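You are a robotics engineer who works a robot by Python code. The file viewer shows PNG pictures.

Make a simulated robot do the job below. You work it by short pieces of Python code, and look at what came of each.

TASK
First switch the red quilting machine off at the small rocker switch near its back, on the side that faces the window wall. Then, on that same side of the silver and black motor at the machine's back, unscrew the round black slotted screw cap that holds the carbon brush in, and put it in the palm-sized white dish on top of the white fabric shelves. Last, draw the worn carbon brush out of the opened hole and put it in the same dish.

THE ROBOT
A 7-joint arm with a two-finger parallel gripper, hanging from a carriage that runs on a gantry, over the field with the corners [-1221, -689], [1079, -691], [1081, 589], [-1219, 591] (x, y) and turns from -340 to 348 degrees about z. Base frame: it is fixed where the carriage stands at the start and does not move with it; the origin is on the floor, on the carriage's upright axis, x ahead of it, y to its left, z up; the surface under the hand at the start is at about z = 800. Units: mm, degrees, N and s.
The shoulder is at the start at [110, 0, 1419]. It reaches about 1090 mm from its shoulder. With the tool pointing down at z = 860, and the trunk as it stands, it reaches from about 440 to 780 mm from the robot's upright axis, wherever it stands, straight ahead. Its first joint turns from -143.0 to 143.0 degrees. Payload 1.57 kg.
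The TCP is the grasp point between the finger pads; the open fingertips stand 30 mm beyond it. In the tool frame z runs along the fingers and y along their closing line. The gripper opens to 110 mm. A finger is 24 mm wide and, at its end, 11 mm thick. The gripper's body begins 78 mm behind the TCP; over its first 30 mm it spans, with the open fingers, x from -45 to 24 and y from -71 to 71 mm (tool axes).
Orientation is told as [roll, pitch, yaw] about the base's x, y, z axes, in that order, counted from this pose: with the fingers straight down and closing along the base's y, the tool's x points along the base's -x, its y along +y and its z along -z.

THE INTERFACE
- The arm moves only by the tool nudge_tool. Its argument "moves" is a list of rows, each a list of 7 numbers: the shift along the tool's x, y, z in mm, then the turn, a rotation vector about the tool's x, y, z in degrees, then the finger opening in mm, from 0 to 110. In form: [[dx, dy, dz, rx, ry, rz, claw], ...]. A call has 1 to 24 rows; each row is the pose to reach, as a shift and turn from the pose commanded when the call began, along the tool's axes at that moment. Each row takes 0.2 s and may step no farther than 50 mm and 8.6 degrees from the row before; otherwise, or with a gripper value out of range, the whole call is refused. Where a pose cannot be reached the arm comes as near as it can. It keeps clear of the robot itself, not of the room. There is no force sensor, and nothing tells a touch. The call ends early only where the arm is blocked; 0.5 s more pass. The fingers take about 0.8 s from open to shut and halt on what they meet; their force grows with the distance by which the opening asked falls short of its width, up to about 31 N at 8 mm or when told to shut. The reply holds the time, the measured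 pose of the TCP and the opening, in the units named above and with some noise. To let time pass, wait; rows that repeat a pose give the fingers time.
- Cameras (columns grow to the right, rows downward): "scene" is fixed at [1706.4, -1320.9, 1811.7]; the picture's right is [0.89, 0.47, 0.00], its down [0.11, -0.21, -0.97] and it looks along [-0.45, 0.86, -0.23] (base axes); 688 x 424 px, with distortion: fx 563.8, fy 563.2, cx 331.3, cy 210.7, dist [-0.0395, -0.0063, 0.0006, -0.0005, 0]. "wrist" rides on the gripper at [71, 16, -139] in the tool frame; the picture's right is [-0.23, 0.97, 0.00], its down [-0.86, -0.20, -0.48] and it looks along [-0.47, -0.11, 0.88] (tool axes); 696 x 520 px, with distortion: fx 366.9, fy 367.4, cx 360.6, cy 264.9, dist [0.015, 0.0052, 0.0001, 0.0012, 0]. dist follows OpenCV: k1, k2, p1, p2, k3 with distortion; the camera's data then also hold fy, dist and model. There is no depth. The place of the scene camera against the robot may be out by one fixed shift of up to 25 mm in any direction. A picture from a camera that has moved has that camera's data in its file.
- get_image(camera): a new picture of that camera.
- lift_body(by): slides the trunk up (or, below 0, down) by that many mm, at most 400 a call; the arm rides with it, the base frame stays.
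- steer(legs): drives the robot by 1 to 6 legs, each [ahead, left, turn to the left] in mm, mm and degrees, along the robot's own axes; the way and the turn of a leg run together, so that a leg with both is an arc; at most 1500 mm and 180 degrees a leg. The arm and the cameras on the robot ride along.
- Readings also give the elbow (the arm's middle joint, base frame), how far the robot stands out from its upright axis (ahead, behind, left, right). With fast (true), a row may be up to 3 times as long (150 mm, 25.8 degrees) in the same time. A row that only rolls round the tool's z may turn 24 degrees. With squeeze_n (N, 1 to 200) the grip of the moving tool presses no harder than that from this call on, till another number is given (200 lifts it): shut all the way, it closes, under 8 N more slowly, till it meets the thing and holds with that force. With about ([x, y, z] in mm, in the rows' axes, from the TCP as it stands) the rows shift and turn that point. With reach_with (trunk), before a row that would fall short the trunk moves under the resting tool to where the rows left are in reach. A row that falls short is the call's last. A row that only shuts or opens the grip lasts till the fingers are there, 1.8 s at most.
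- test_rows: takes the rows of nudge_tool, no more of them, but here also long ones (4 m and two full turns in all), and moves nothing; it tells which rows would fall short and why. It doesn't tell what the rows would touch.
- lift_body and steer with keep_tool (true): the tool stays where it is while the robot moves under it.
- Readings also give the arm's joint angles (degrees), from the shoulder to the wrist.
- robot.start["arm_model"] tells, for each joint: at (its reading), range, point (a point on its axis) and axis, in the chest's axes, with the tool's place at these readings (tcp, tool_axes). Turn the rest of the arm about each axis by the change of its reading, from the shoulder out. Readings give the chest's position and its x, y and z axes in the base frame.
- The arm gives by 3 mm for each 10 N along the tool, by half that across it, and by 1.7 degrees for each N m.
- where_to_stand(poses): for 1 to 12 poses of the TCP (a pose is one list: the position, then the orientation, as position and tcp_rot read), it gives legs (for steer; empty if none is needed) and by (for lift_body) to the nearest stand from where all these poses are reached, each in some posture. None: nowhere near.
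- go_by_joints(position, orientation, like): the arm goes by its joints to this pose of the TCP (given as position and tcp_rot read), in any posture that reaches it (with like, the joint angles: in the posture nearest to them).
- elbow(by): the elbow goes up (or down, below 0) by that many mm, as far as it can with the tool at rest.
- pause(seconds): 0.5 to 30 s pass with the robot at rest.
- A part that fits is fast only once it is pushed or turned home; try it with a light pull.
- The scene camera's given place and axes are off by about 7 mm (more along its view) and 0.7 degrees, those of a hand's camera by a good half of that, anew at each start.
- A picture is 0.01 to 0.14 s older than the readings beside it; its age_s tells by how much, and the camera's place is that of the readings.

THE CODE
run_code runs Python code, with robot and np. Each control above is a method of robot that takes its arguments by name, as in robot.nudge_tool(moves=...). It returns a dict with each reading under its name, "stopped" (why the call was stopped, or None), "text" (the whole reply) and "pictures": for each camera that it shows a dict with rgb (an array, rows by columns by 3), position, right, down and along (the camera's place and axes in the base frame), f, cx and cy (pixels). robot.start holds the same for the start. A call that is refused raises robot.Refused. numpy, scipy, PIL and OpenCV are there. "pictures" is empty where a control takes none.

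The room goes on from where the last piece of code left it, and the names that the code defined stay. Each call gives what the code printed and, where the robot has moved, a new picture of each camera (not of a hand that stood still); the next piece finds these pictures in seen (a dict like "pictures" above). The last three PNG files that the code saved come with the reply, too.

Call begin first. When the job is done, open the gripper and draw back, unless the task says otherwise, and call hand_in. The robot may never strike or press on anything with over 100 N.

Request:
begin()

```text
The code runs in /workdir/runs/start0.
clock: 0.0
position: [333.0, -564.6, 1147.8]
tcp_rot: [0.3, 0.0, 0.2]
finger_gap: 109.8
joint angles: [116.8, 37.3, -29.8, 4.5, 21.6, -39.4, -48.8]
elbow: [192.5, -402.8, 1383.7]
trunk travel left (down, up): [-512.0, 83.0]
robot x, y, heading: [-2.3, 0.9, -0.2]
stands out: [400.0, 140.0, 101.0, 637.0]
chest position: [0.1, -0.1, 1332.9]
chest axes: [[1.0, 0.0007, 0.0002], [-0.0007, 1.0, -0.0009], [-0.0002, 0.0009, 1.0]]
at 0 s; pictures: scene, wrist
```

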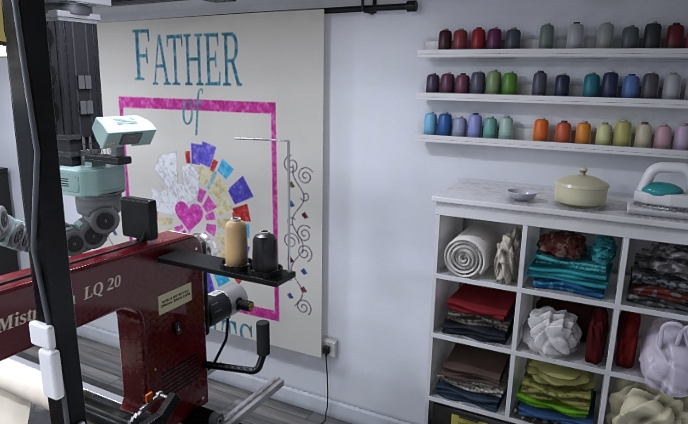

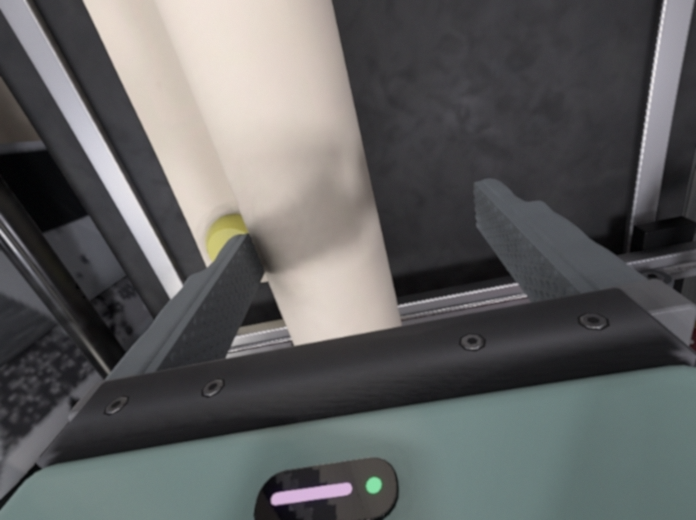

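```python
import json
from PIL import Image
s=robot.start
for k,v in s.items():
    if k!='pictures': print(k, v)
for c,p in s['pictures'].items():
    print(c,{k:v for k,v in p.items() if k!='rgb'})
im=Image.fromarray(s['pictures']['scene']['rgb'])
im.resize((1376,848),Image.LANCZOS).save('a.png')
im.crop((100,180,330,424)).resize((920,976),Image.LANCZOS).save('b.png')
print([m for m in dir(robot) if not m.startswith('_')])
```

```text
stopped None
text clock: 0.0
position: [333.0, -564.6, 1147.8]
tcp_rot: [0.3, 0.0, 0.2]
finger_gap: 109.8
joint angles: [116.8, 37.3, -29.8, 4.5, 21.6, -39.4, -48.8]
elbow: [192.5, -402.8, 1383.7]
trunk travel left (down, up): [-512.0, 83.0]
robot x, y, heading: [-2.3, 0.9, -0.2]
stands out: [400.0, 140.0, 101.0, 637.0]
chest position: [0.1, -0.1, 1332.9]
chest axes: [[1.0, 0.0007, 0.0002], [-0.0007, 1.0, -0.0009], [-0.0002, 0.0009, 1.0]]
clock 0.0
position [333.0, -564.6, 1147.8]
tcp_rot [0.3, 0.0, 0.2]
finger_gap 109.8
joint angles [116.8, 37.3, -29.8, 4.5, 21.6, -39.4, -48.8]
elbow [192.5, -402.8, 1383.7]
trunk travel left (down, up) [-512.0, 83.0]
robot x, y, heading [-2.3, 0.9, -0.2]
stands out [400.0, 140.0, 101.0, 637.0]
chest position [0.1, -0.1, 1332.9]
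chest axes [[1.0, 0.0007, 0.0002], [-0.0007, 1.0, -0.0009], [-0.0002, 0.0009, 1.0]]
arm_model {'at': [116.82, 37.29, -29.84, 4.52, 21.57, -39.38, -48.81], 'range': [[-141.0, 141.0], [-24.0, 37.0], [-36.0, 36.0], [-17.0, 37.0], [-164.0, 164.0], [-39.0, 39.0], [-172.0, 172.0]], 'point': [[109.9, 0.5, 85.0], [63.7, -90.6, -69.2], [41.7, -206.0, -24.0], [190.9, -404.1, 52.7], [228.9, -447.4, 83.0], [332.9, -565.2, 46.8], [332.9, -564.7, -13.2]], 'axis': [[-0.0002, 0.0009, -1.0], [-2.6773, 1.3536, 0.0019], [-0.3366, -0.6631, -1.8566], [-3.2478, -1.9494, 1.2851], [0.5836, -0.6651, 0.4659], [-2.2505, -1.9837, -0.0129], [-0.001, 0.0077, -1.0]], 'slides': [False, False, False, False, False, False, False], 'tcp': [332.7, -563.4, -186.2], 'tool_axes': [[-1.0, -0.0036, 0.001], [-0.0036, 1.0, 0.0077], [-0.001, 0.0077, -1.0]]}
scene {'position': array([ 1706.4, -1320.9,  1811.7]), 'right': array([0.885 , 0.4656, 0.    ]), 'down': array([ 0.1084, -0.206 , -0.9725]), 'along': array([-0.4528,  0.8607, -0.2327]), 'f': 563.8, 'cx': 331.3, 'cy': 210.7, 'fy': 563.2, 'dist': array([-0.0395, -0.0063,  0.0006, -0.0005,  0.    ]), 'model': 'radial', 'age_s': 0.105}
wrist {'position': array([ 262.6, -549.1, 1287.9]), 'right': array([0.2219, 0.9751, 0.0047]), 'down': array([ 0.8572, -0.1974,  0.4757]), 'along': array([ 0.4648, -0.1015, -0.8796]), 'f': 366.9, 'cx': 360.6, 'cy': 264.9, 'fy': 367.4, 'dist': array([0.015 , 0.0052, 0.0001, 0.0012, 0.    ]), 'model': 'radial', 'age_s': 0.018}
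['Refused', 'start']
at 0 s; pictures: a.png, b.png
```

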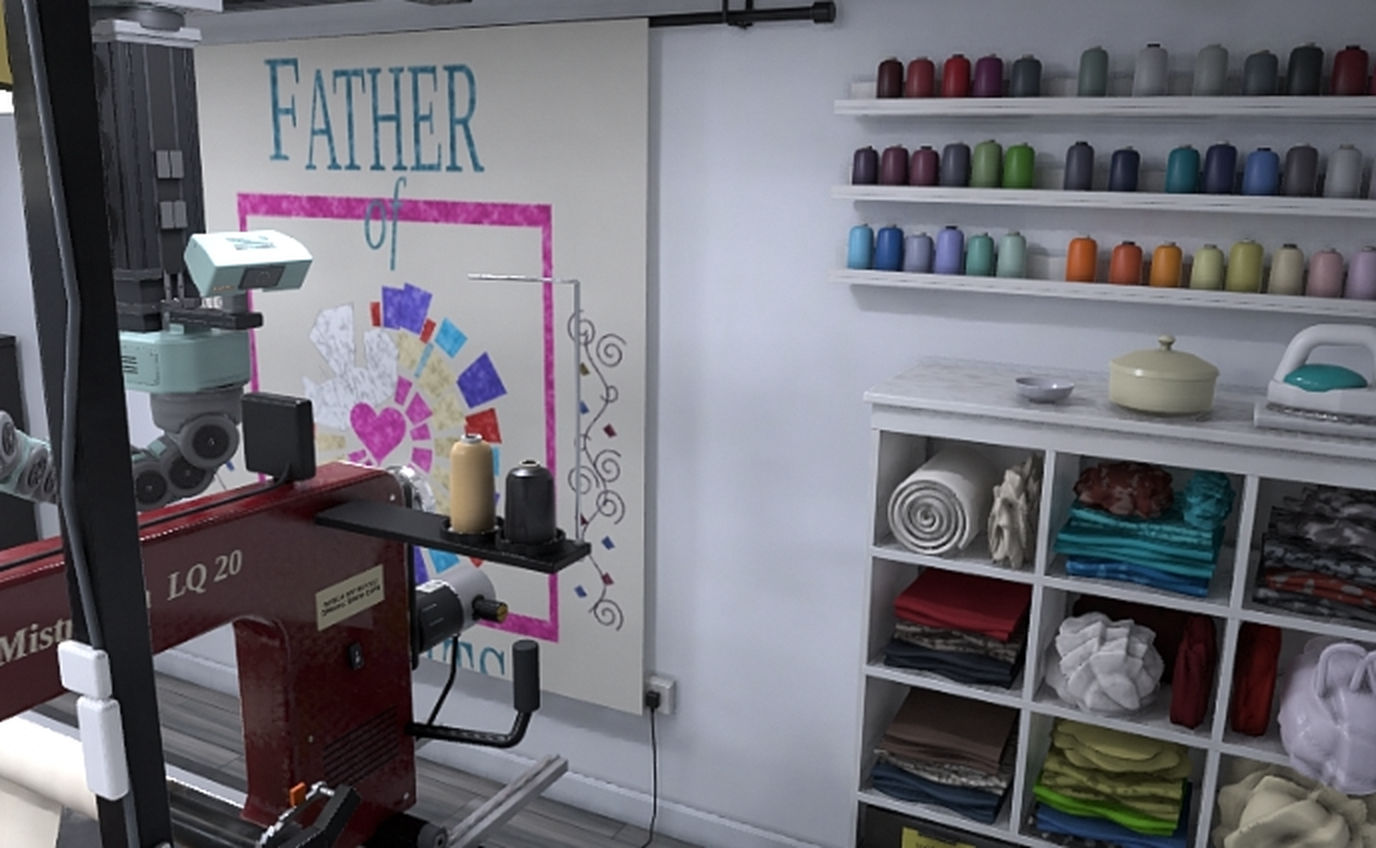

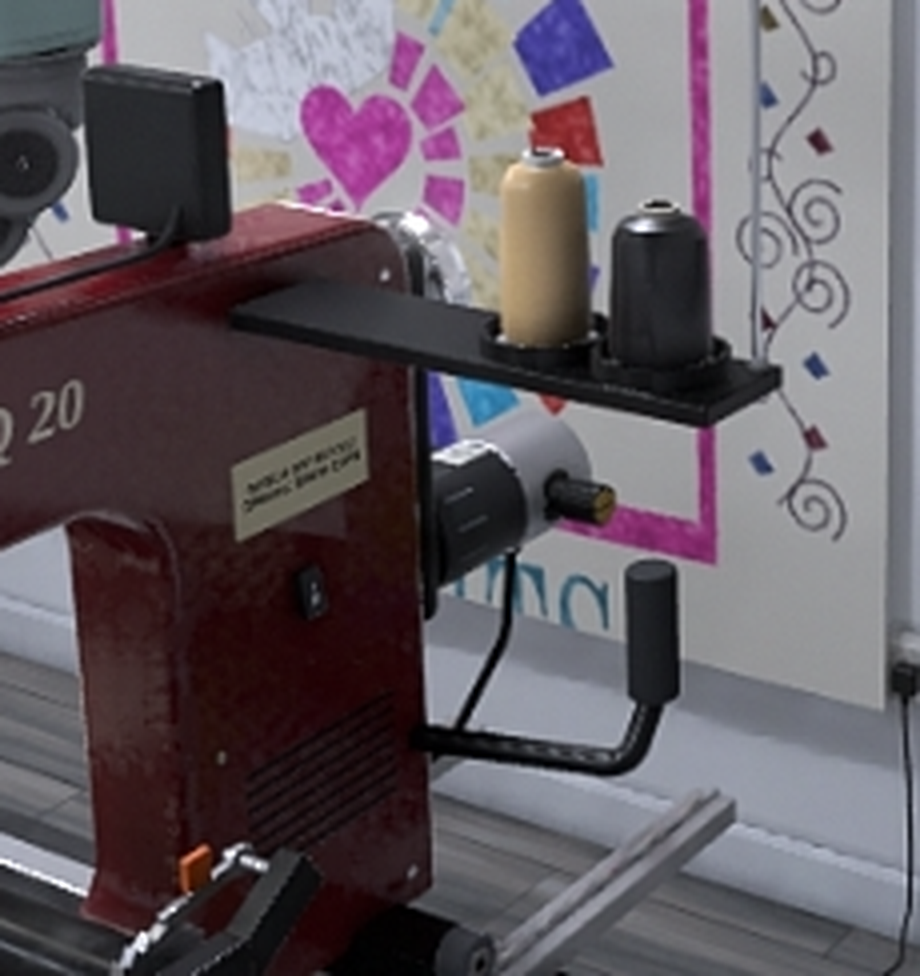

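```python
import cv2
from scipy.spatial.transform import Rotation as Rot
np.set_printoptions(precision=1,suppress=True,linewidth=150)
def ray(p,u,v):
    K=np.array([[p['f'],0,p['cx']],[0,p['fy'],p['cy']],[0,0,1]])
    x,y=cv2.undistortPoints(np.array([[[u,v]]],float),K,np.array(p['dist']))[0,0]
    d=x*np.array(p['right'])+y*np.array(p['down'])+np.array(p['along'])
    return np.array(p['position'],float),d/np.linalg.norm(d)
def proj(p,X):
    X=np.atleast_2d(np.array(X,float))-p['position']
    C=np.stack([X@p['right'],X@p['down'],X@p['along']],1)
    K=np.array([[p['f'],0,p['cx']],[0,p['fy'],p['cy']],[0,0,1]])
    uv,_=cv2.projectPoints(C,np.zeros(3),np.zeros(3),K,np.array(p['dist']))
    return uv[:,0].squeeze()
def hit(p,u,v,ax,val):
    o,d=ray(p,u,v); t=(val-o[ax])/d[ax]; return o+t*d
def tri(obs):
    A=np.zeros((3,3));b=np.zeros(3);rs=[]
    for p,u,v in obs:
        o,d=ray(p,u,v);M=np.eye(3)-np.outer(d,d);A+=M;b+=M@o;rs.append((o,M))
    X=np.linalg.solve(A,b)
    return X,np.array([np.linalg.norm(M@(X-o)) for o,M in rs])
S0=s['pictures']['scene']
print('floor',hit(S0,326,424,2,0),hit(S0,215,385,2,0),hit(S0,100,345,2,0))
for n,X in dict(chest=[0,0,1333],sh=[110,0,1419],tcp=s['position'],el=s['elbow'],top=[0,0,2000]).items(): print(n,proj(S0,X))
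for n,uv in dict(sw=(178,328),cap=(251,305),traytip=(279,286),trayroot=(158,260),mtop=(172,231),mtop2=(0,275),handle=(263,323),rod=(288,141),rodtip=(235,139)).items():
    print(n,[hit(S0,*uv,0,x) for x in (500,600,700,800,900)])
for n,uv in dict(dish=(522,194),corner=(433,197),c2=(462,180)).items():
    print(n,[hit(S0,*uv,1,y) for y in (900,1100,1300,1500)])
```

```text
floor [ 444.9 1016.6   -0. ] [-333.5 1049.5    0. ] [-1372.9  1081.3     0. ]
chest [ 83.4 213.1]
sh [102.2 192.6]
tcp [ -4.1 343.1]
el [  9.1 233. ]
top [64.6 20.4]
sw [array([ 500. ,  -80.8, 1028.6]), array([ 600. , -183.6, 1093.5]), array([ 700. , -286.4, 1158.4]), array([ 800. , -389.2, 1223.3]), array([ 900. , -492. , 1288.3])]
cap [array([500. , 313.3, 960.4]), array([ 600. ,  177.9, 1031. ]), array([ 700. ,   42.4, 1101.5]), array([ 800. ,  -93.1, 1172.1]), array([ 900. , -228.5, 1242.7])]
traytip [array([500. , 510.1, 970.7]), array([ 600. ,  358.4, 1040.4]), array([ 700. ,  206.6, 1110.1]), array([ 800. ,   54.8, 1179.8]), array([ 900. ,  -97. , 1249.5])]
trayroot [array([ 500. , -143.6, 1276. ]), array([ 600. , -241.2, 1320.4]), array([ 700. , -338.8, 1364.8]), array([ 800. , -436.4, 1409.2]), array([ 900. , -534. , 1453.6])]
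mtop [array([ 500. ,  -77.1, 1349.9]), array([ 600. , -180.2, 1388.2]), array([ 700. , -283.3, 1426.5]), array([ 800. , -386.4, 1464.7]), array([ 900. , -489.5, 1503. ])]
mtop2 [array([ 500. , -623.8, 1381.5]), array([ 600. , -681.6, 1417.1]), array([ 700. , -739.4, 1452.8]), array([ 800. , -797.1, 1488.5]), array([ 900. , -854.9, 1524.1])]
handle [array([500. , 388.5, 855.3]), array([600. , 246.8, 934.6]), array([ 700. ,  105.1, 1013.9]), array([ 800. ,  -36.6, 1093.1]), array([ 900. , -178.3, 1172.4])]
rod [array([ 500. ,  599.5, 1558.3]), array([ 600. ,  440.3, 1579.3]), array([ 700. ,  281.1, 1600.3]), array([ 800. ,  121.9, 1621.3]), array([ 900. ,  -37.3, 1642.3])]
rodtip [array([ 500. ,  255. , 1599.6]), array([ 600. ,  124.3, 1617.2]), array([ 700. ,   -6.3, 1634.8]), array([ 800. , -136.9, 1652.4]), array([ 900. , -267.5, 1669.9])]
dish [array([1370.4,  900. , 1370.5]), array([1340.1, 1100. , 1330.8]), array([1309.8, 1300. , 1291.1]), array([1279.6, 1500. , 1251.3])]
corner [array([1015.4,  900. , 1323.1]), array([ 953.1, 1100. , 1279. ]), array([ 890.9, 1300. , 1235. ]), array([ 828.7, 1500. , 1191. ])]
c2 [array([1133.1,  900. , 1404.9]), array([1081.5, 1100. , 1368.3]), array([1029.9, 1300. , 1331.7]), array([ 978.3, 1500. , 1295.1])]
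at 0 s; pictures: none, as the robot has not moved
```

```python
R0=np.diag([-1.,1,-1])
def Rof(rpy): return Rot.from_euler('xyz',rpy,degrees=True).as_matrix()@R0
def rpyof(R): return Rot.from_matrix(R@R0).as_euler('xyz',degrees=True)
def Raxes(z,x):
    z=np.array(z,float);z/=np.linalg.norm(z);x=np.array(x,float);x=x-z*(x@z);x/=np.linalg.norm(x)
    return np.stack([x,np.cross(z,x),z],1)
cur=dict(s); claw=110.
def upd(r,quiet=False):
    global cur
    cur=r
    if not quiet: print('t',r['clock'],'pos',r['position'],'rot',r['tcp_rot'],'gap',r['finger_gap'],'q',r['joint angles'],'base',r['robot x, y, heading'],'chestz',r['chest position'][2],'elbow',r['elbow'],'STOP' if r['stopped'] else '',r['stopped'] or '')
    return r
def pose(): return np.array(cur['position'],float),Rof(cur['tcp_rot'])
def mkrows(P,R,g,step=40,astep=7.5,frm=None):
    p0,Rc=frm if frm is not None else pose()
    d=Rc.T@(np.array(P,float)-p0); rv=Rot.from_matrix(Rc.T@R).as_rotvec(degrees=True)
    n=max(1,int(np.ceil(max(np.linalg.norm(d)/step,np.linalg.norm(rv)/astep))))
    return [list(map(float,list(d*i/n)+list(rv*i/n)+[g])) for i in range(1,n+1)]
def move(P=None,R=None,g=None,step=40,astep=7.5,quiet=False,**kw):
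    global claw
    if g is not None: claw=g
    if P is None: P=pose()[0]
    if R is None: R=pose()[1]
    while True:
        rows=mkrows(P,R,claw,step,astep)
        r=upd(robot.nudge_tool(moves=rows[:24],**kw),quiet or len(rows)>24)
        if len(rows)<=24 or r['stopped']: 
            if r['stopped']: print(r['text'])
            return r
def test(P,R):
    rows=mkrows(P,R,claw,1e4,1e4)
    n=12; row=np.array(rows[0]); rows=[list(map(float,list(row[:6]*i/n)+[claw])) for i in range(1,n+1)]
    r=robot.test_rows(moves=rows); print(r['text']); return r
shots={}
def snap(name,cam='wrist',save=True,sc=1):
    r=robot.get_image(camera=cam); p=r['pictures'][cam]; shots[name]=p
    if save:
        im=Image.fromarray(p['rgb'])
        if sc!=1: im=im.resize((int(im.width*sc),int(im.height*sc)),Image.LANCZOS)
        im.save(name+'.png')
    return p
def crop(p,u,v,w,h,sc,name,grid=True,gamma=1.):
    from PIL import ImageDraw
    u0=int(round(u-w/2));v0=int(round(v-h/2))
    a=p['rgb']
    if gamma!=1: a=(255*(a/255.)**gamma).astype(np.uint8)
    im=Image.fromarray(a).crop((u0,v0,u0+w,v0+h)).resize((w*sc,h*sc),Image.BICUBIC)
    if grid:
        d=ImageDraw.Draw(im); st=10 if w<=160 else 20 if w<300 else 50
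        for x in range(u0,u0+w):
            if x%st==0: X=(x-u0+.5)*sc; d.line([X,0,X,8],fill='yellow'); d.text((X+2,8),str(x),fill='yellow')
        for y in range(v0,v0+h):
            if y%st==0: Y=(y-v0+.5)*sc; d.line([0,Y,8,Y],fill='yellow'); d.text((10,Y-5),str(y),fill='yellow')
    if name: im.save(name+'.png')
    return im
AM=s['arm_model']
def fk(q,chest=None,axes=None):
    T=np.eye(4);pts=[]
    for i in range(7):
        pt=np.array(AM['point'][i]);ax=np.array(AM['axis'][i])
        pts.append((T@np.r_[pt,1])[:3])
        Rm=Rot.from_rotvec(ax*(q[i]-AM['at'][i]),degrees=True).as_matrix()
        M=np.eye(4);M[:3,:3]=Rm;M[:3,3]=pt-Rm@pt;T=T@M
    pts.append((T@np.r_[AM['tcp'],1])[:3]); R=T[:3,:3]@np.array(AM['tool_axes']).T
    pts=np.array(pts)
    if chest is not None:
        A=np.array(axes).T; pts=pts@A.T+chest; R=A@R
    return pts,R
print(fk(s['joint angles'],s['chest position'],s['chest axes'])[0])
shots['w0']=s['pictures']['wrist']
P,R=pose()
Rn=Rof([0,0,60]); test(P,Rn)
```

```text
[[ 110.     0.6 1417.9]
 [  63.9  -90.7 1263.8]
 [  42.  -206.1 1309.2]
 [ 191.2 -404.1 1386.2]
 [ 229.1 -447.4 1416.5]
 [ 333.1 -565.3 1380.4]
 [ 333.  -564.7 1320.4]
 [ 332.7 -563.3 1147.4]]
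every row is in reach
at 0 s; pictures: scene, wrist
```

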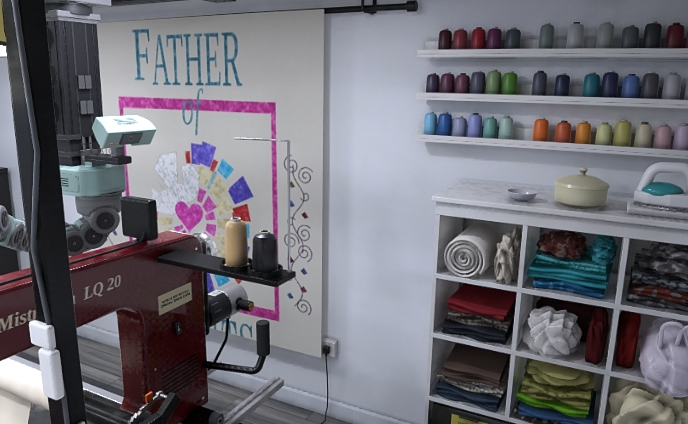

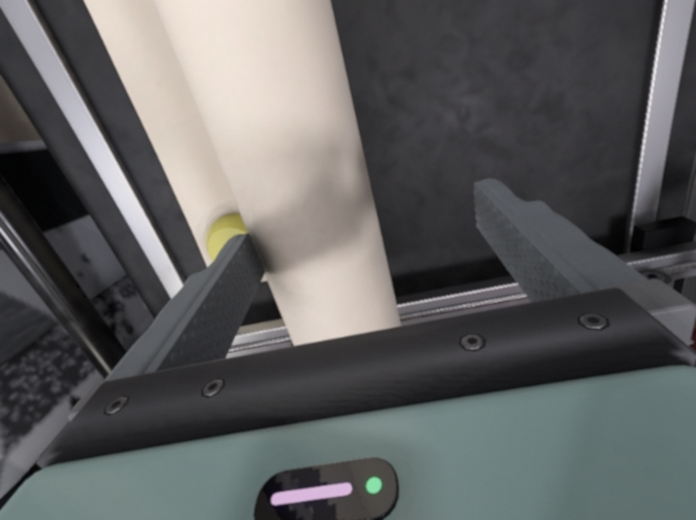

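```python
r=upd(robot.steer(legs=[[-300,200,0]]))
snap('w1')
P,R=pose()
Rn=Raxes([0.8,0.3,-0.5],[0,0,-1])
print(rpyof(Rn))
W=P-233*R[:,2]
test(W+233*Rn[:,2],Rn)
```

```text
t 4.5 pos [37.4, -363.3, 1149.3] rot [0.4, 0.0, 0.4] gap 109.8 q [117.0, 37.3, -29.9, 4.6, 21.6, -39.4, -48.8] base [-298.6, 197.5, 0.3] chestz 1333.6 elbow [-107.3, -205.0, 1388.5]  
[  0.  -59.7  20.6]
every row is in reach
at 4 s; pictures: scene, wrist, w1.png
```

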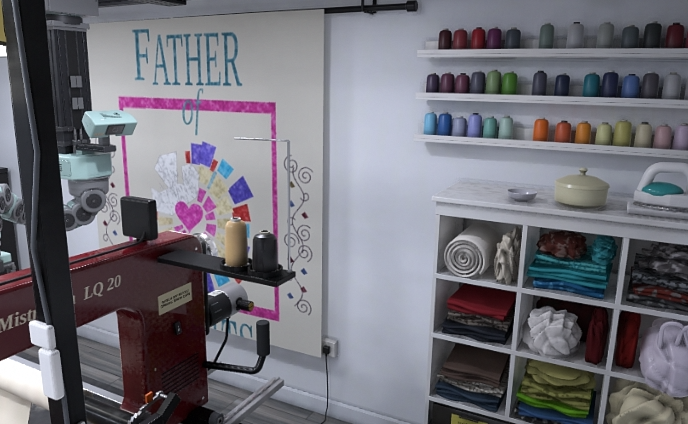

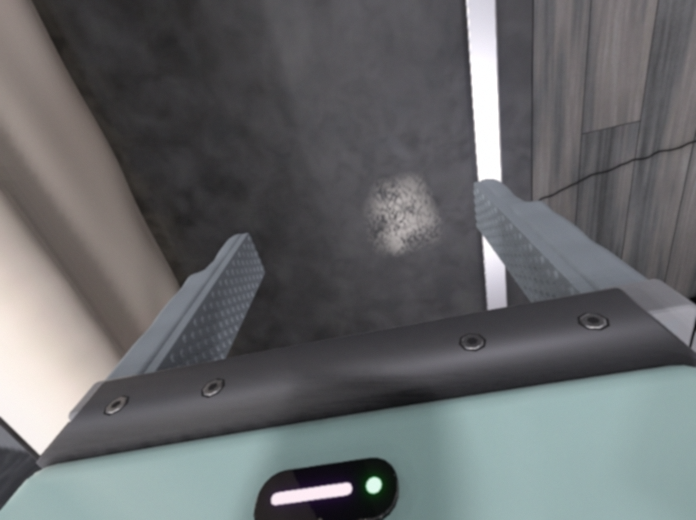

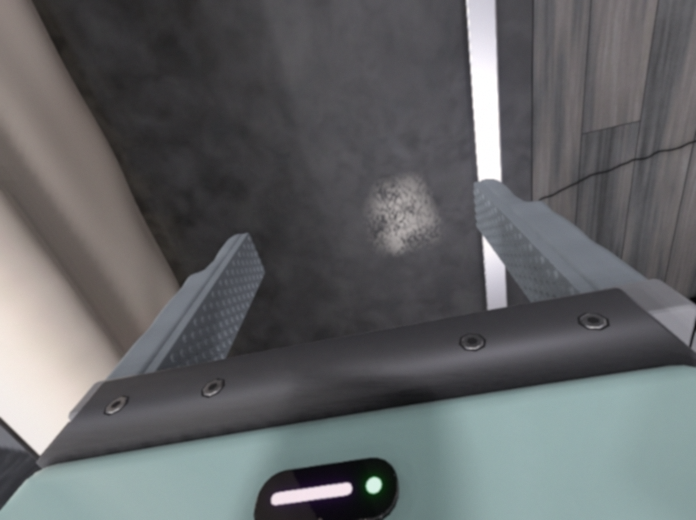

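```python
Rn=Raxes([0.8,0.35,-0.3],[0,0,-1])
move(W+233*Rn[:,2]+[0,0,30],Rn)
p=snap('w2',save=False)
Image.fromarray(p['rgb'][::-1,::-1]).resize((1392,1040),Image.LANCZOS).save('a.png')
```

```text
t 6.9 pos [237.6, -274.6, 1334.6] rot [-0.4, -71.0, 24.1] gap 109.8 q [103.7, 30.9, -18.3, 9.2, 76.6, -33.8, -52.5] base [-299.1, 197.7, 0.3] chestz 1314.5 elbow [-119.0, -244.6, 1303.1]
at 7 s; pictures: scene, wrist, a.png
```

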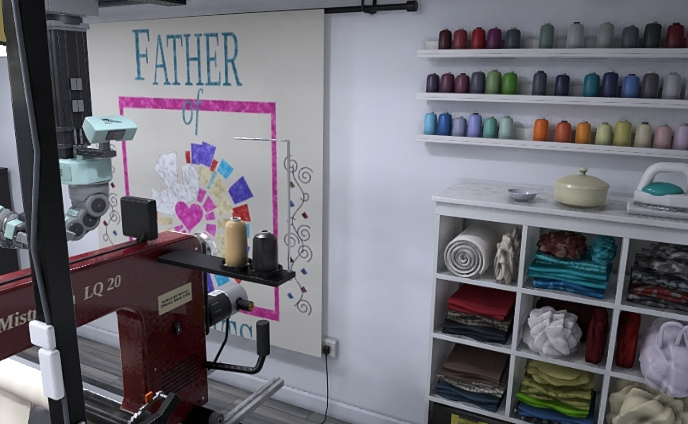

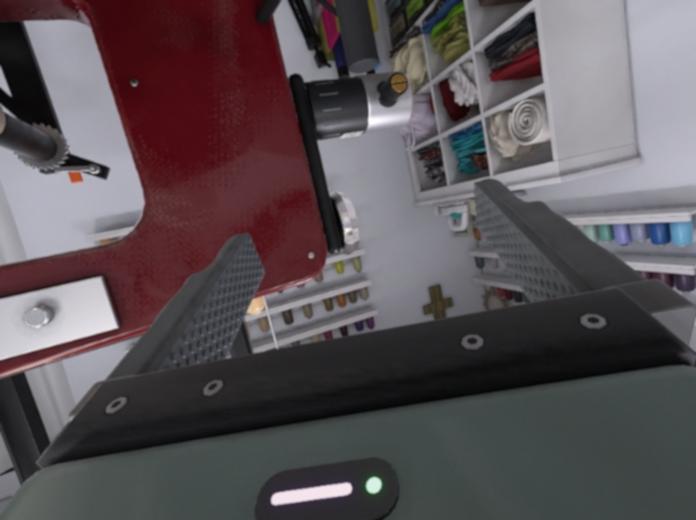

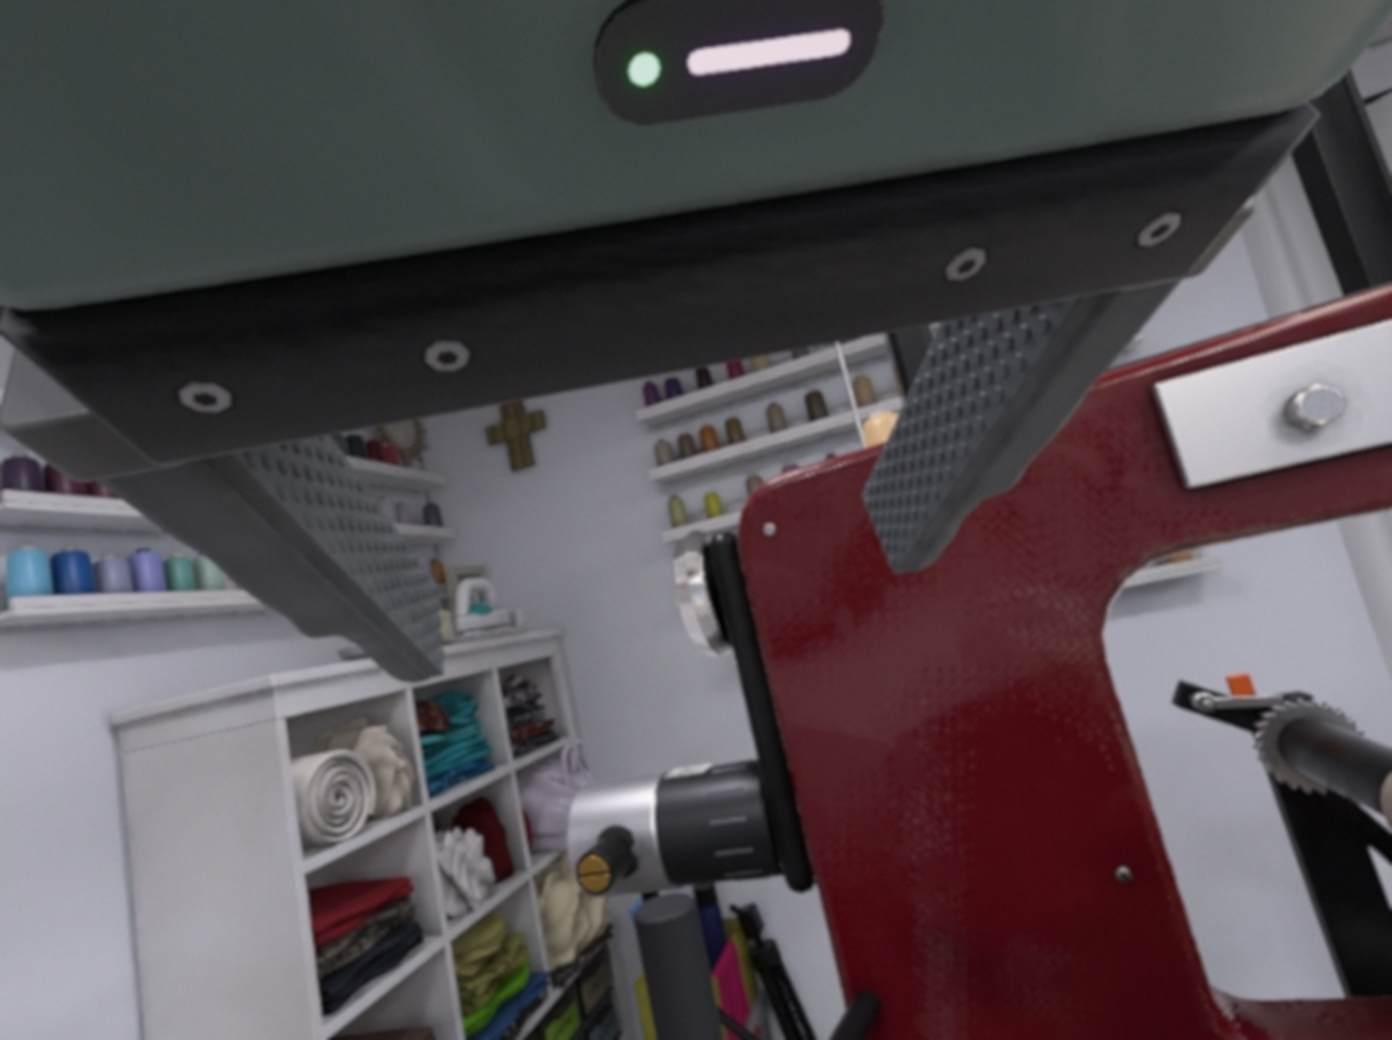

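```python
w2=shots['w2']
print('shelf corner',tri([(S0,433,197),(w2,559,181)]))
print('roll',tri([(S0,462,256),(w2,527,119)]))
print('orange',tri([(S0,148,397),(w2,76,177)]))
print('handwheel',tri([(S0,208,245),(w2,350,220)]))
print('motor end',tri([(S0,234,298),(w2,410,98)]))
print('spool top',tri([(S0,236,221),(w2,256,312)]))
for x in (500,550,600,650,700):
    print(x,'screw',hit(w2,311,255,0,x),'cap',hit(w2,399,84,0,x),'handle',hit(w2,361,64,0,x),'| scene screw',hit(S0,196,248.5,0,x+100))
```

```text
shelf corner (array([1066.7,  730.7, 1368.3]), array([8., 8.]))
roll (array([1187.3,  752.5, 1138. ]), array([3.5, 3.5]))
orange (array([ 873.3, -557.1, 1157.3]), array([9., 9.]))
handwheel (array([ 686.2, -132.4, 1340.2]), array([6., 6.]))
motor end (array([ 668.3,    3.4, 1146.9]), array([12.7, 12.7]))
spool top (array([ 933.2, -319.4, 1492. ]), array([2.7, 2.7]))
500 screw [ 500.  -246.7 1357.1] cap [ 500.   -97.9 1187.1] handle [ 500.  -140.5 1161.3] | scene screw [ 600.   -85.8 1310.7]
550 screw [ 550.  -237.6 1362.2] cap [ 550.   -70.7 1171.4] handle [ 550.  -118.5 1142.4] | scene screw [ 650.  -141.6 1333.4]
600 screw [ 600.  -228.5 1367.2] cap [ 600.   -43.5 1155.7] handle [ 600.   -96.5 1123.6] | scene screw [ 700.  -197.5 1356. ]
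650 screw [ 650.  -219.5 1372.2] cap [ 650.   -16.3 1140. ] handle [ 650.   -74.5 1104.7] | scene screw [ 750.  -253.3 1378.7]
700 screw [ 700.  -210.4 1377.2] cap [ 700.    10.9 1124.3] handle [ 700.   -52.5 1085.9] | scene screw [ 800.  -309.1 1401.3]
at 7 s; pictures: none, as the robot has not moved
```

```python
def goto(x,y,h,keep=False,quiet=False):
    bx,by,bh=cur['robot x, y, heading']; a=np.radians(bh)
    d=np.array([x-bx,y-by]); ah=d@[np.cos(a),np.sin(a)]; le=d@[-np.sin(a),np.cos(a)]
    legs=[]
    if np.hypot(ah,le)>3: legs.append([float(ah),float(le),0.])
    if abs(h-bh)>0.7: legs.append([0.,0.,float(h-bh)])
    kw=dict(keep_tool=True) if keep else {}
    r=upd(robot.steer(legs=legs,**kw),quiet)
    if r['stopped']: print(r['text'])
    return r
goto(-300,480,0)
snap('w3',save=False)
goto(-300,480,30)
snap('w4',save=False)
def flip(n,out,sc=1.5):
    im=Image.fromarray(shots[n]['rgb'][::-1,::-1]); im.resize((int(696*sc),int(520*sc)),Image.LANCZOS).save(out+'.png')
flip('w3','a');flip('w4','b')
```

```text
t 8.9 pos [237.8, 12.9, 1335.5] rot [-0.5, -71.0, 24.4] gap 109.8 q [103.8, 30.8, -18.4, 9.3, 76.5, -33.8, -52.4] base [-298.5, 484.0, 0.4] chestz 1313.9 elbow [-122.1, 43.9, 1304.5]  
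t 11.3 pos [401.1, 351.1, 1335.9] rot [-0.5, -71.0, 55.1] gap 109.8 q [103.8, 30.8, -18.4, 9.3, 76.5, -33.8, -52.4] base [-299.6, 484.7, 31.2] chestz 1314.3 elbow [77.7, 196.4, 1301.3]
at 11 s; pictures: scene, wrist, a.png, b.png
```

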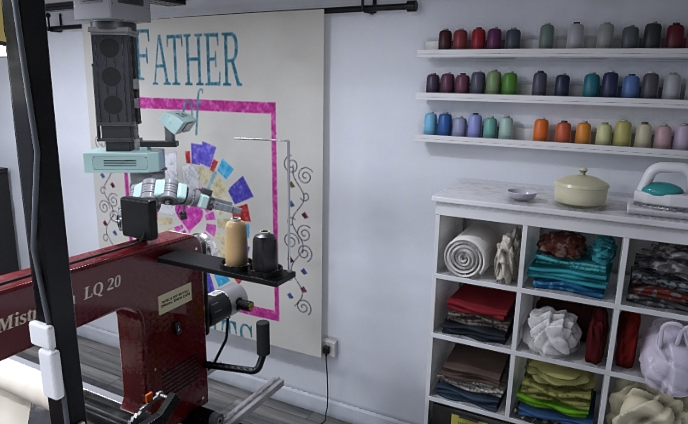

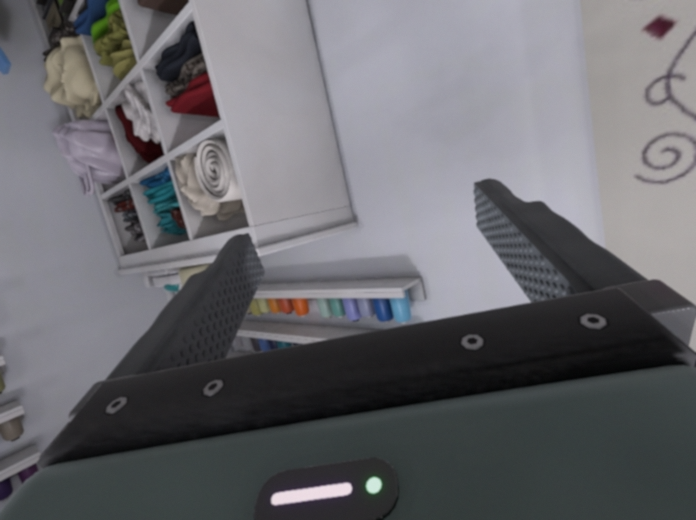

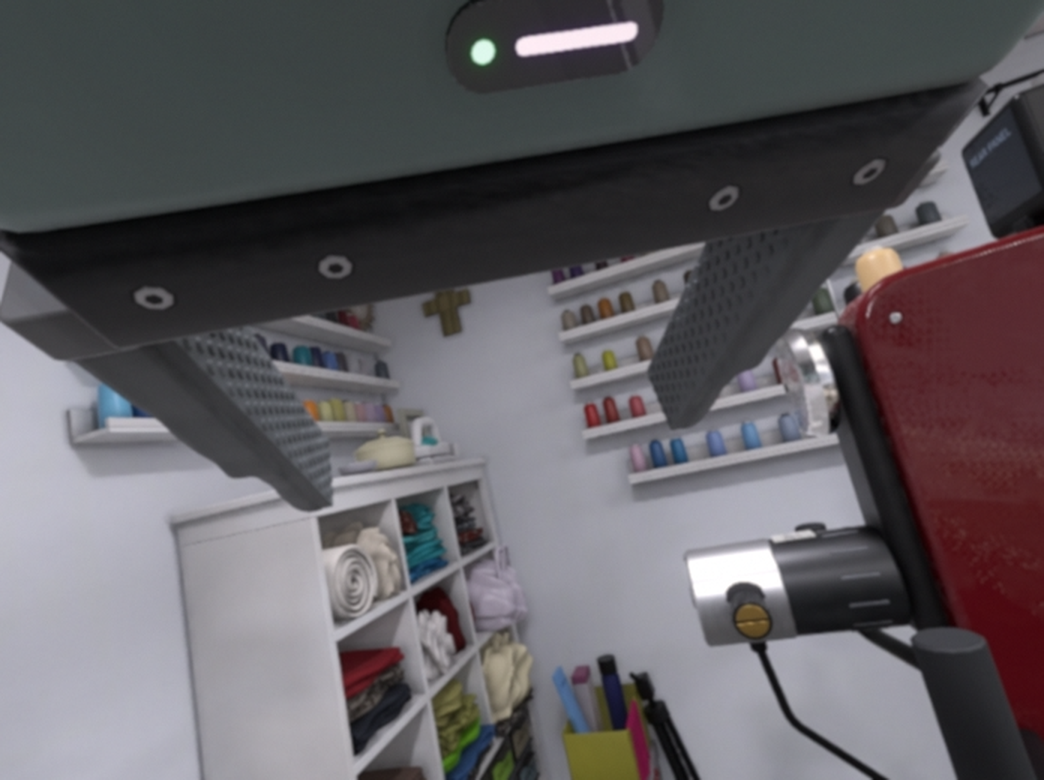

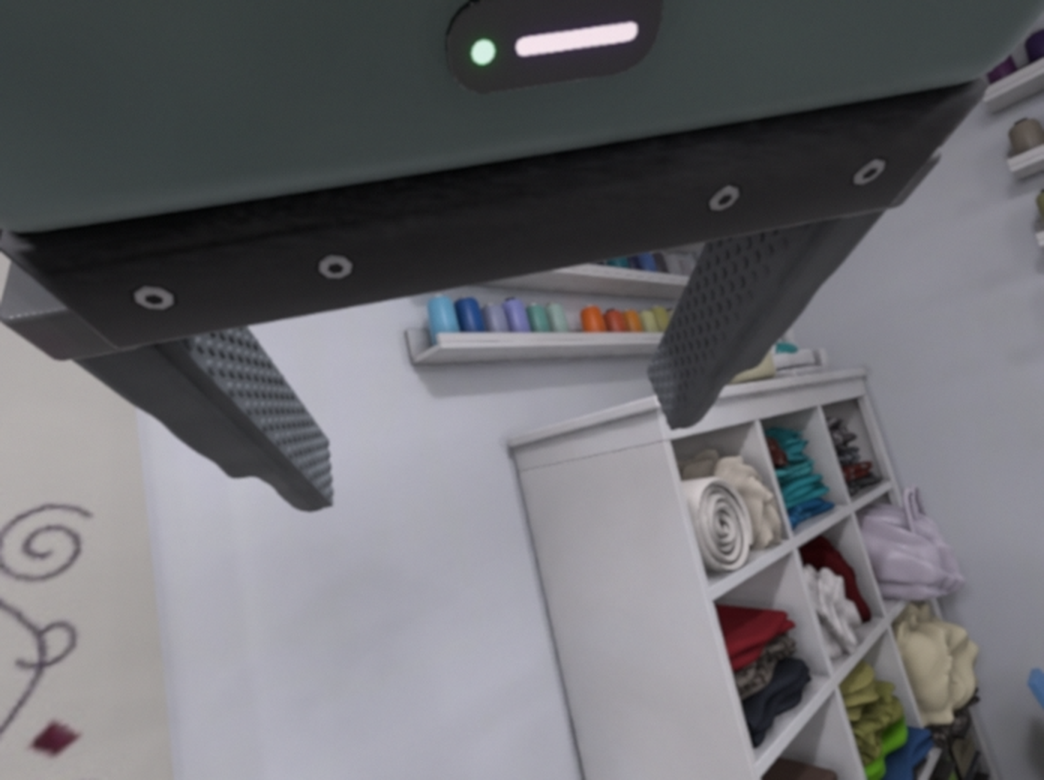

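```python
def uf(x,y,sc=1.5): return 695-((x+.5)/sc-.5),519-((y+.5)/sc-.5)
w3=shots['w3'];w4=shots['w4']
print('cap-',tri([(w2,*uf(595,872,2)),(w3,*uf(752,620))]))
print('handle- top',tri([(w2,*uf(667,910,2)),(w3,*uf(949,640))]))
print('screw',tri([(w2,*uf(769,528,2)),(w3,*uf(895,318))]))
print('shelf corner',tri([(S0,433,197),(w2,559,181),(w4,*uf(660,397))]))
print('shelf back corner',tri([(w2,*uf(109,718,2)),(w3,*uf(170,517)),(w4,*uf(508,442))]))
print('dish',tri([(S0,522,194),(w3,*uf(356,466))]))
print('spool',tri([(S0,236,221),(w3,*uf(878,250))]))
print('handle+',tri([(S0,263,322),(w3,*uf(811,526))]))
```

```text
cap- (array([ 609.3,  -40.1, 1150.2]), array([1.2, 1.2]))
handle- top (array([ 496.2, -141.3, 1162.7]), array([0.3, 0.3]))
screw (array([ 649.1, -220.1, 1370.6]), array([1.8, 1.8]))
shelf corner (array([1066.4,  731.2, 1369.7]), array([9.5, 6.5, 3. ]))
shelf back corner (array([1070.1, 1123.5, 1371.4]), array([1.3, 2.4, 3.6]))
dish (array([1380.5,  821.5, 1397.3]), array([11.1, 11.1]))
spool (array([ 935.3, -321.8, 1490.2]), array([0.1, 0.1]))
handle+ (array([ 878.4, -143.2, 1161.1]), array([4.8, 4.8]))
at 11 s; pictures: none, as the robot has not moved
```

```python
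goto(500,480,31.2)
snap('w5',save=False)
goto(1040,450,31.2)
snap('w6',save=False)
flip('w5','a')
print(cur['text'])
```

```text
t 15.5 pos [1213.2, 349.9, 1334.7] rot [-0.6, -71.0, 55.3] gap 109.8 q [103.8, 30.8, -18.4, 9.3, 76.6, -33.8, -52.4] base [508.1, 473.0, 31.4] chestz 1313.5 elbow [889.9, 191.8, 1303.6]  
t 18.5 pos [1753.8, 335.0, 1336.3] rot [-0.5, -71.0, 56.0] gap 109.8 q [103.8, 30.8, -18.4, 9.3, 76.6, -33.8, -52.4] base [1048.1, 454.1, 32.1] chestz 1314.0 elbow [1433.7, 173.9, 1300.5]  
clock: 18.5
position: [1753.8, 335.0, 1336.3]
tcp_rot: [-0.5, -71.0, 56.0]
finger_gap: 109.8
joint angles: [103.8, 30.8, -18.4, 9.3, 76.6, -33.8, -52.4]
elbow: [1433.7, 173.9, 1300.5]
trunk travel left (down, up): [-492.0, 103.0]
robot x, y, heading: [1048.1, 454.1, 32.1]
stands out: [590.0, 140.0, 100.0, 630.0]
chest position: [1048.6, 456.7, 1314.0]
chest axes: [[0.8484, 0.5294, 0.0001], [-0.5294, 0.8484, -0.0001], [-0.0002, 0.0, 1.0]]
at 18 s; pictures: scene, wrist, a.png
```

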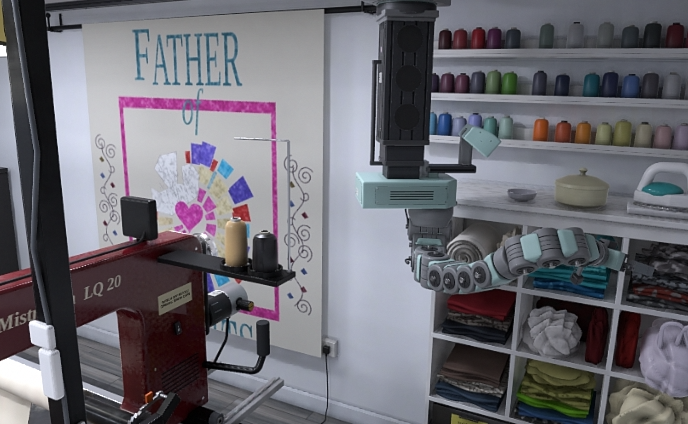

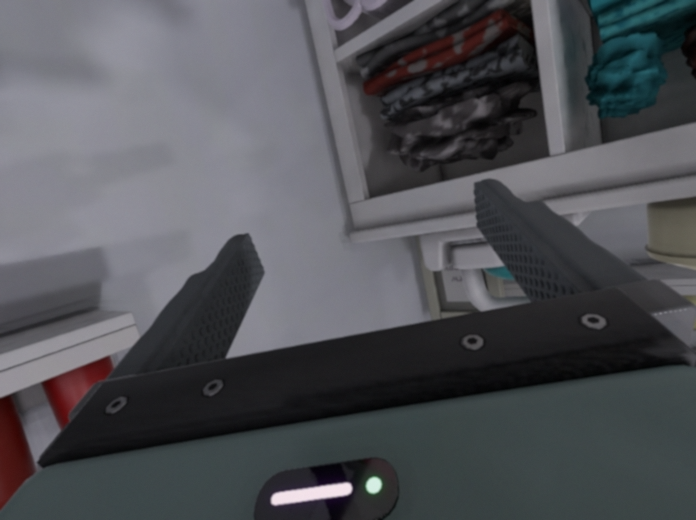

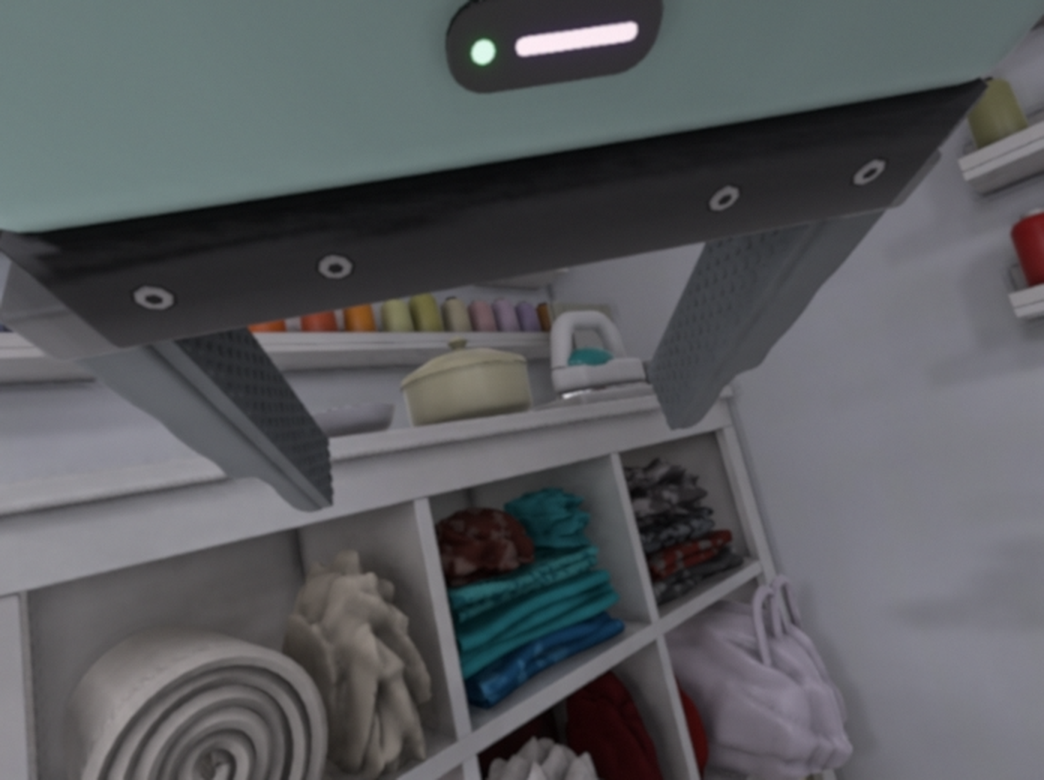

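```python
w5=shots['w5'];w6=shots['w6']
print('wall shelf end',tri([(w3,*uf(630,478)),(w5,*uf(1012,297)),(w6,134,322)]))
print('shelf right corner',tri([(w3,*uf(486,460)),(w4,*uf(866,370)),(w6,349,236)]))
print('pot knob',tri([(S0,583,171),(w5,*uf(457,344))]))
from scipy.optimize import least_squares
rng=np.array(AM['range'])
def chest_of(x,y,h,z):
    a=np.radians(h); return np.array([x,y,z]),[[np.cos(a),np.sin(a),0],[-np.sin(a),np.cos(a),0],[0,0,1]]
def ik(P,R,base,q0,wq=0.02):
    c,A=chest_of(*base)
    def f(q):
        pts,Rq=fk(q,c,A)
        return np.r_[pts[-1]-P,5*Rot.from_matrix(Rq.T@R).as_rotvec(degrees=True),wq*(q-q0)*np.array([1,3,2,4,1,3,.3])]
    r=least_squares(f,np.clip(q0,rng[:,0]+.1,rng[:,1]-.1),bounds=(rng[:,0],rng[:,1]))
    return r.x,np.linalg.norm(r.fun[:6]),fk(r.x,c,A)[0]
Rup=Raxes([-1,0,0],[0,0,1])
print(rpyof(Rup))
for P,base in [([1000,-100,1170],(1060,450,0,1310)),([770,-40,1150],(1060,450,0,1310)),([755,-312,1175],(1060,300,0,1310))]:
    seen_=[]
    for i in range(14):
        q0=np.array([90,np.random.uniform(-10,35),np.random.uniform(-30,30),np.random.uniform(-10,35),np.random.uniform(-150,150),np.random.uniform(-35,35),np.random.uniform(-100,100)])
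        q,e,pts=ik(np.array(P),Rup,base,q0)
        if e<2: print(P,q,'el',pts[3],'j3',pts[2])
```

```text
wall shelf end (array([1427.2,  182.7, 1283. ]), array([ 74.7, 100.5,  31.3]))
shelf right corner (array([2114.5,  737.5, 1366.5]), array([4. , 4.2, 1.1]))
pot knob (array([1580. ,  840.6, 1492.7]), array([7.3, 7.3]))
solution.py:74: UserWarning: Gimbal lock detected. Setting third angle to zero since it is not possible to uniquely determine all angles.
[-0. 90.  0.]
[1000, -100, 1170] [128.9  11.3 -31.7  19.6  46.2  22.1  59.2] el [1211.6   83.7 1060.6] j3 [1088.4  298.1 1139.7]
[1000, -100, 1170] [ 89.7  17.4   7.8  20.4 105.3  29.3  46.1] el [1134.6   37.7 1037.7] j3 [1203.3  252.6 1166. ]
[1000, -100, 1170] [111.3  34.4 -29.2 -13.6 -55.4 -35.6 -41. ] el [1279.7   37.5 1328.3] j3 [1120.   233.2 1268.2]
[1000, -100, 1170] [ 73.4  33.5   2.4 -17.  -80.3 -32.4 -31.7] el [1314.4    4.3 1339.2] j3 [1264.3  247.3 1262.7]
[1000, -100, 1170] [108.5  34.3 -27.2 -14.2 -56.4 -35.1 -39.4] el [1285.2   32.2 1331.1] j3 [1130.6  230.9 1267.9]
[1000, -100, 1170] [115.8  34.4 -32.4 -12.4 -54.4 -36.5 -43.7] el [1269.6   46.3 1323. ] j3 [1103.1  237.8 1268.4]
[1000, -100, 1170] [ 39.   20.3  27.9   7.  -66.4 -31.1 -99.7] el [1327.8   90.1 1137.5] j3 [1352.3  344.7 1181.4]
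[1000, -100, 1170] [106.6  34.3 -25.8 -14.6 -57.1 -34.8 -38.3] el [1288.6   28.7 1332.8] j3 [1137.8  229.7 1267.6]
[1000, -100, 1170] [141.   27.3 -32.8  -5.7  89.8  35.4 117.1] el [1079.8   33.9 1238.4] j3 [1017.2  285.4 1223.5]
[1000, -100, 1170] [  98.3   16.5  -20.7   17.7 -125.   -32.  -124. ] el [1318.5   63.3 1059.7] j3 [1173.9  253.2 1161.9]
[1000, -100, 1170] [ 55.8  32.4  16.4 -13.4 -91.4 -31.3 -42.5] el [1325.1   31.1 1313.1] j3 [1321.8  284.3 1255.9]
[770, -40, 1150] [  90.3   14.4   11.7   24.6  -66.6  -31.1 -140.9] el [1097.6   81.6 1000.3] j3 [1201.2  265.1 1152. ]
[770, -40, 1150] [141.   12.1 -18.4  22.1  88.   17.1  42.7] el [1038.2  103.7  994.2] j3 [1054.9  316.  1142.7]
[770, -40, 1150] [  67.9   11.    31.9   19.2  -36.7  -32.6 -116.7] el [1081.6  138.7 1060.2] j3 [1263.2  306.8 1138.7]
[770, -40, 1150] [141.   12.1 -18.4  22.1  88.   17.1  42.7] el [1038.2  103.7  994.2] j3 [1054.9  316.  1142.7]
[770, -40, 1150] [122.8  15.    0.3  21.8 114.1  22.1  43. ] el [982.  105.7 993.5] j3 [1095.1  275.1 1154.6]
[770, -40, 1150] [141.   12.1 -18.4  22.1  88.   17.1  42.7] el [1038.2  103.7  994.2] j3 [1054.9  316.  1142.7]
[770, -40, 1150] [140.6  33.9 -35.  -17.  -68.  -29.6 -28.1] el [1111.9   47.2 1313.4] j3 [1019.5  285.  1265.6]
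[770, -40, 1150] [ 86.1  33.8  29.  -12.5  42.8  19.8 142.9] el [1007.8   89.5 1321.3] j3 [1217.3  231.8 1264.6]
[770, -40, 1150] [141.   34.  -35.3 -16.9 -67.8 -29.7 -28.5] el [1111.4   48.5 1313. ] j3 [1018.3  286.2 1265.7]
[770, -40, 1150] [124.6  14.8  -1.5  21.9 111.9  21.7  42.3] el [985.9 104.2 991.6] j3 [1089.9  278.  1154. ]
[770, -40, 1150] [ 57.9  24.3  30.5  -3.6 -88.2 -19.6 -63.6] el [1190.2   54.4 1196.9] j3 [1313.3  282.8 1204.7]
[770, -40, 1150] [ 77.9  11.9  36.   10.9 150.5  19.3  75.1] el [1012.9  167.4 1094.8] j3 [1237.7  288.3 1141.8]
[770, -40, 1150] [129.8  14.3  -6.7  22.2 105.4  20.6  41.2] el [999.2 101.4 988.3] j3 [1076.5  287.9 1151.5]
[755, -312, 1175] [  98.3   21.9    1.4   11.6  -84.8  -26.8 -112.3] el [1123.  -157.3 1111.6] j3 [1171.3   85.3 1190.4]
[755, -312, 1175] [122.2  20.9  -2.7  11.6  97.5  21.2  68.1] el [ 977.  -112.8 1095.1] j3 [1085.2  105.3 1185.2]
[755, -312, 1175] [ 89.7  22.9  21.6   4.9 107.6  16.7  85.1] el [1027.4 -101.6 1156.8] j3 [1203.2   85.2 1196.5]
[755, -312, 1175] [135.   21.2 -13.   10.   85.5  22.1  72.7] el [ 966.6 -107.9 1111.4] j3 [1043.4  128.3 1186.9]
[755, -312, 1175] [ 100.2   21.7   -0.1   11.9  -86.2  -26.9 -113.2] el [1121.7 -157.4 1108.9] j3 [1164.2   85.7 1189.6]
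[755, -312, 1175] [126.9  30.8 -20.8  -9.1 -86.  -31.  -55.5] el [1083.4 -153.5 1284.2] j3 [1061.2  102.3 1245.8]
[755, -312, 1175] [135.4  21.3 -13.3   9.9  85.1  22.2  73. ] el [ 966.1 -107.6 1112.6] j3 [1042.1  129.2 1187.1]
[755, -312, 1175] [126.7  20.9  -6.5  11.4  93.3  21.5  68.8] el [ 974.  -112.1 1097.5] j3 [1069.9  112.7 1185.2]
[755, -312, 1175] [ 87.   27.5   9.7  -2.7 -92.8 -24.6 -71.3] el [1141.3 -169.4 1223.4] j3 [1213.9   79.8 1224.8]
[755, -312, 1175] [ 94.5  29.8   4.2  -8.3 -97.2 -26.4 -55.6] el [1126.6 -176.5 1267.8] j3 [1184.6   74.9 1239.6]
[755, -312, 1175] [ 85.8  26.4  10.5  -0.  -89.2 -24.3 -79.2] el [1143.4 -166.2 1202.7] j3 [1218.3   81.9 1217.9]
[755, -312, 1175] [ 87.3  27.7   9.5  -3.2 -93.3 -24.7 -69.9] el [1140.6 -170.  1226.9] j3 [1212.7   79.4 1226. ]
[755, -312, 1175] [ 87.7  23.6  22.9   3.7 104.6  16.1  88.7] el [1033.5 -102.1 1170.2] j3 [1210.8   85.  1200.6]
at 18 s; pictures: none, as the robot has not moved
```

```python
import warnings; warnings.filterwarnings('ignore')
goto(1048,454,0)
P,R=pose(); W=P-233*R[:,2]; print(W)
Rn=Rof([0,0,0])
move(W+233*Rn[:,2],Rn)
snap('w7')
Rn=Rof([0,50,10])
test(np.array([1380,-130,1330])+233*Rn[:,2],Rn)
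```

```text
t 20.3 pos [1578.2, -25.5, 1335.8] rot [-0.5, -71.0, 23.6] gap 109.8 q [103.8, 30.8, -18.4, 9.3, 76.6, -33.8, -52.4] base [1047.4, 456.2, -0.4] chestz 1314.1 elbow [1220.7, 10.2, 1302.5]  
[1375.5 -111.8 1411.7]
t 22.2 pos [1441.8, -81.7, 1228.6] rot [3.3, -24.1, 5.7] gap 109.8 q [116.8, 36.7, -25.2, 7.0, 46.1, -39.3, -47.4] base [1047.5, 456.2, -0.4] chestz 1323.7 elbow [1200.6, 40.3, 1393.4]  
would fall short: row 1, 2, 3, 4, 5, 6, 7, 8, 9, 10, 11, 12 (row 1: joint 2, 6 at its end (1 is at the shoulder); short by 11.0 mm and 4.0 degrees; another posture of the arm reaches the last pose; with reach_with the robot looks for a place from which the rows are in reach)
at 22 s; pictures: scene, wrist, w7.png
```

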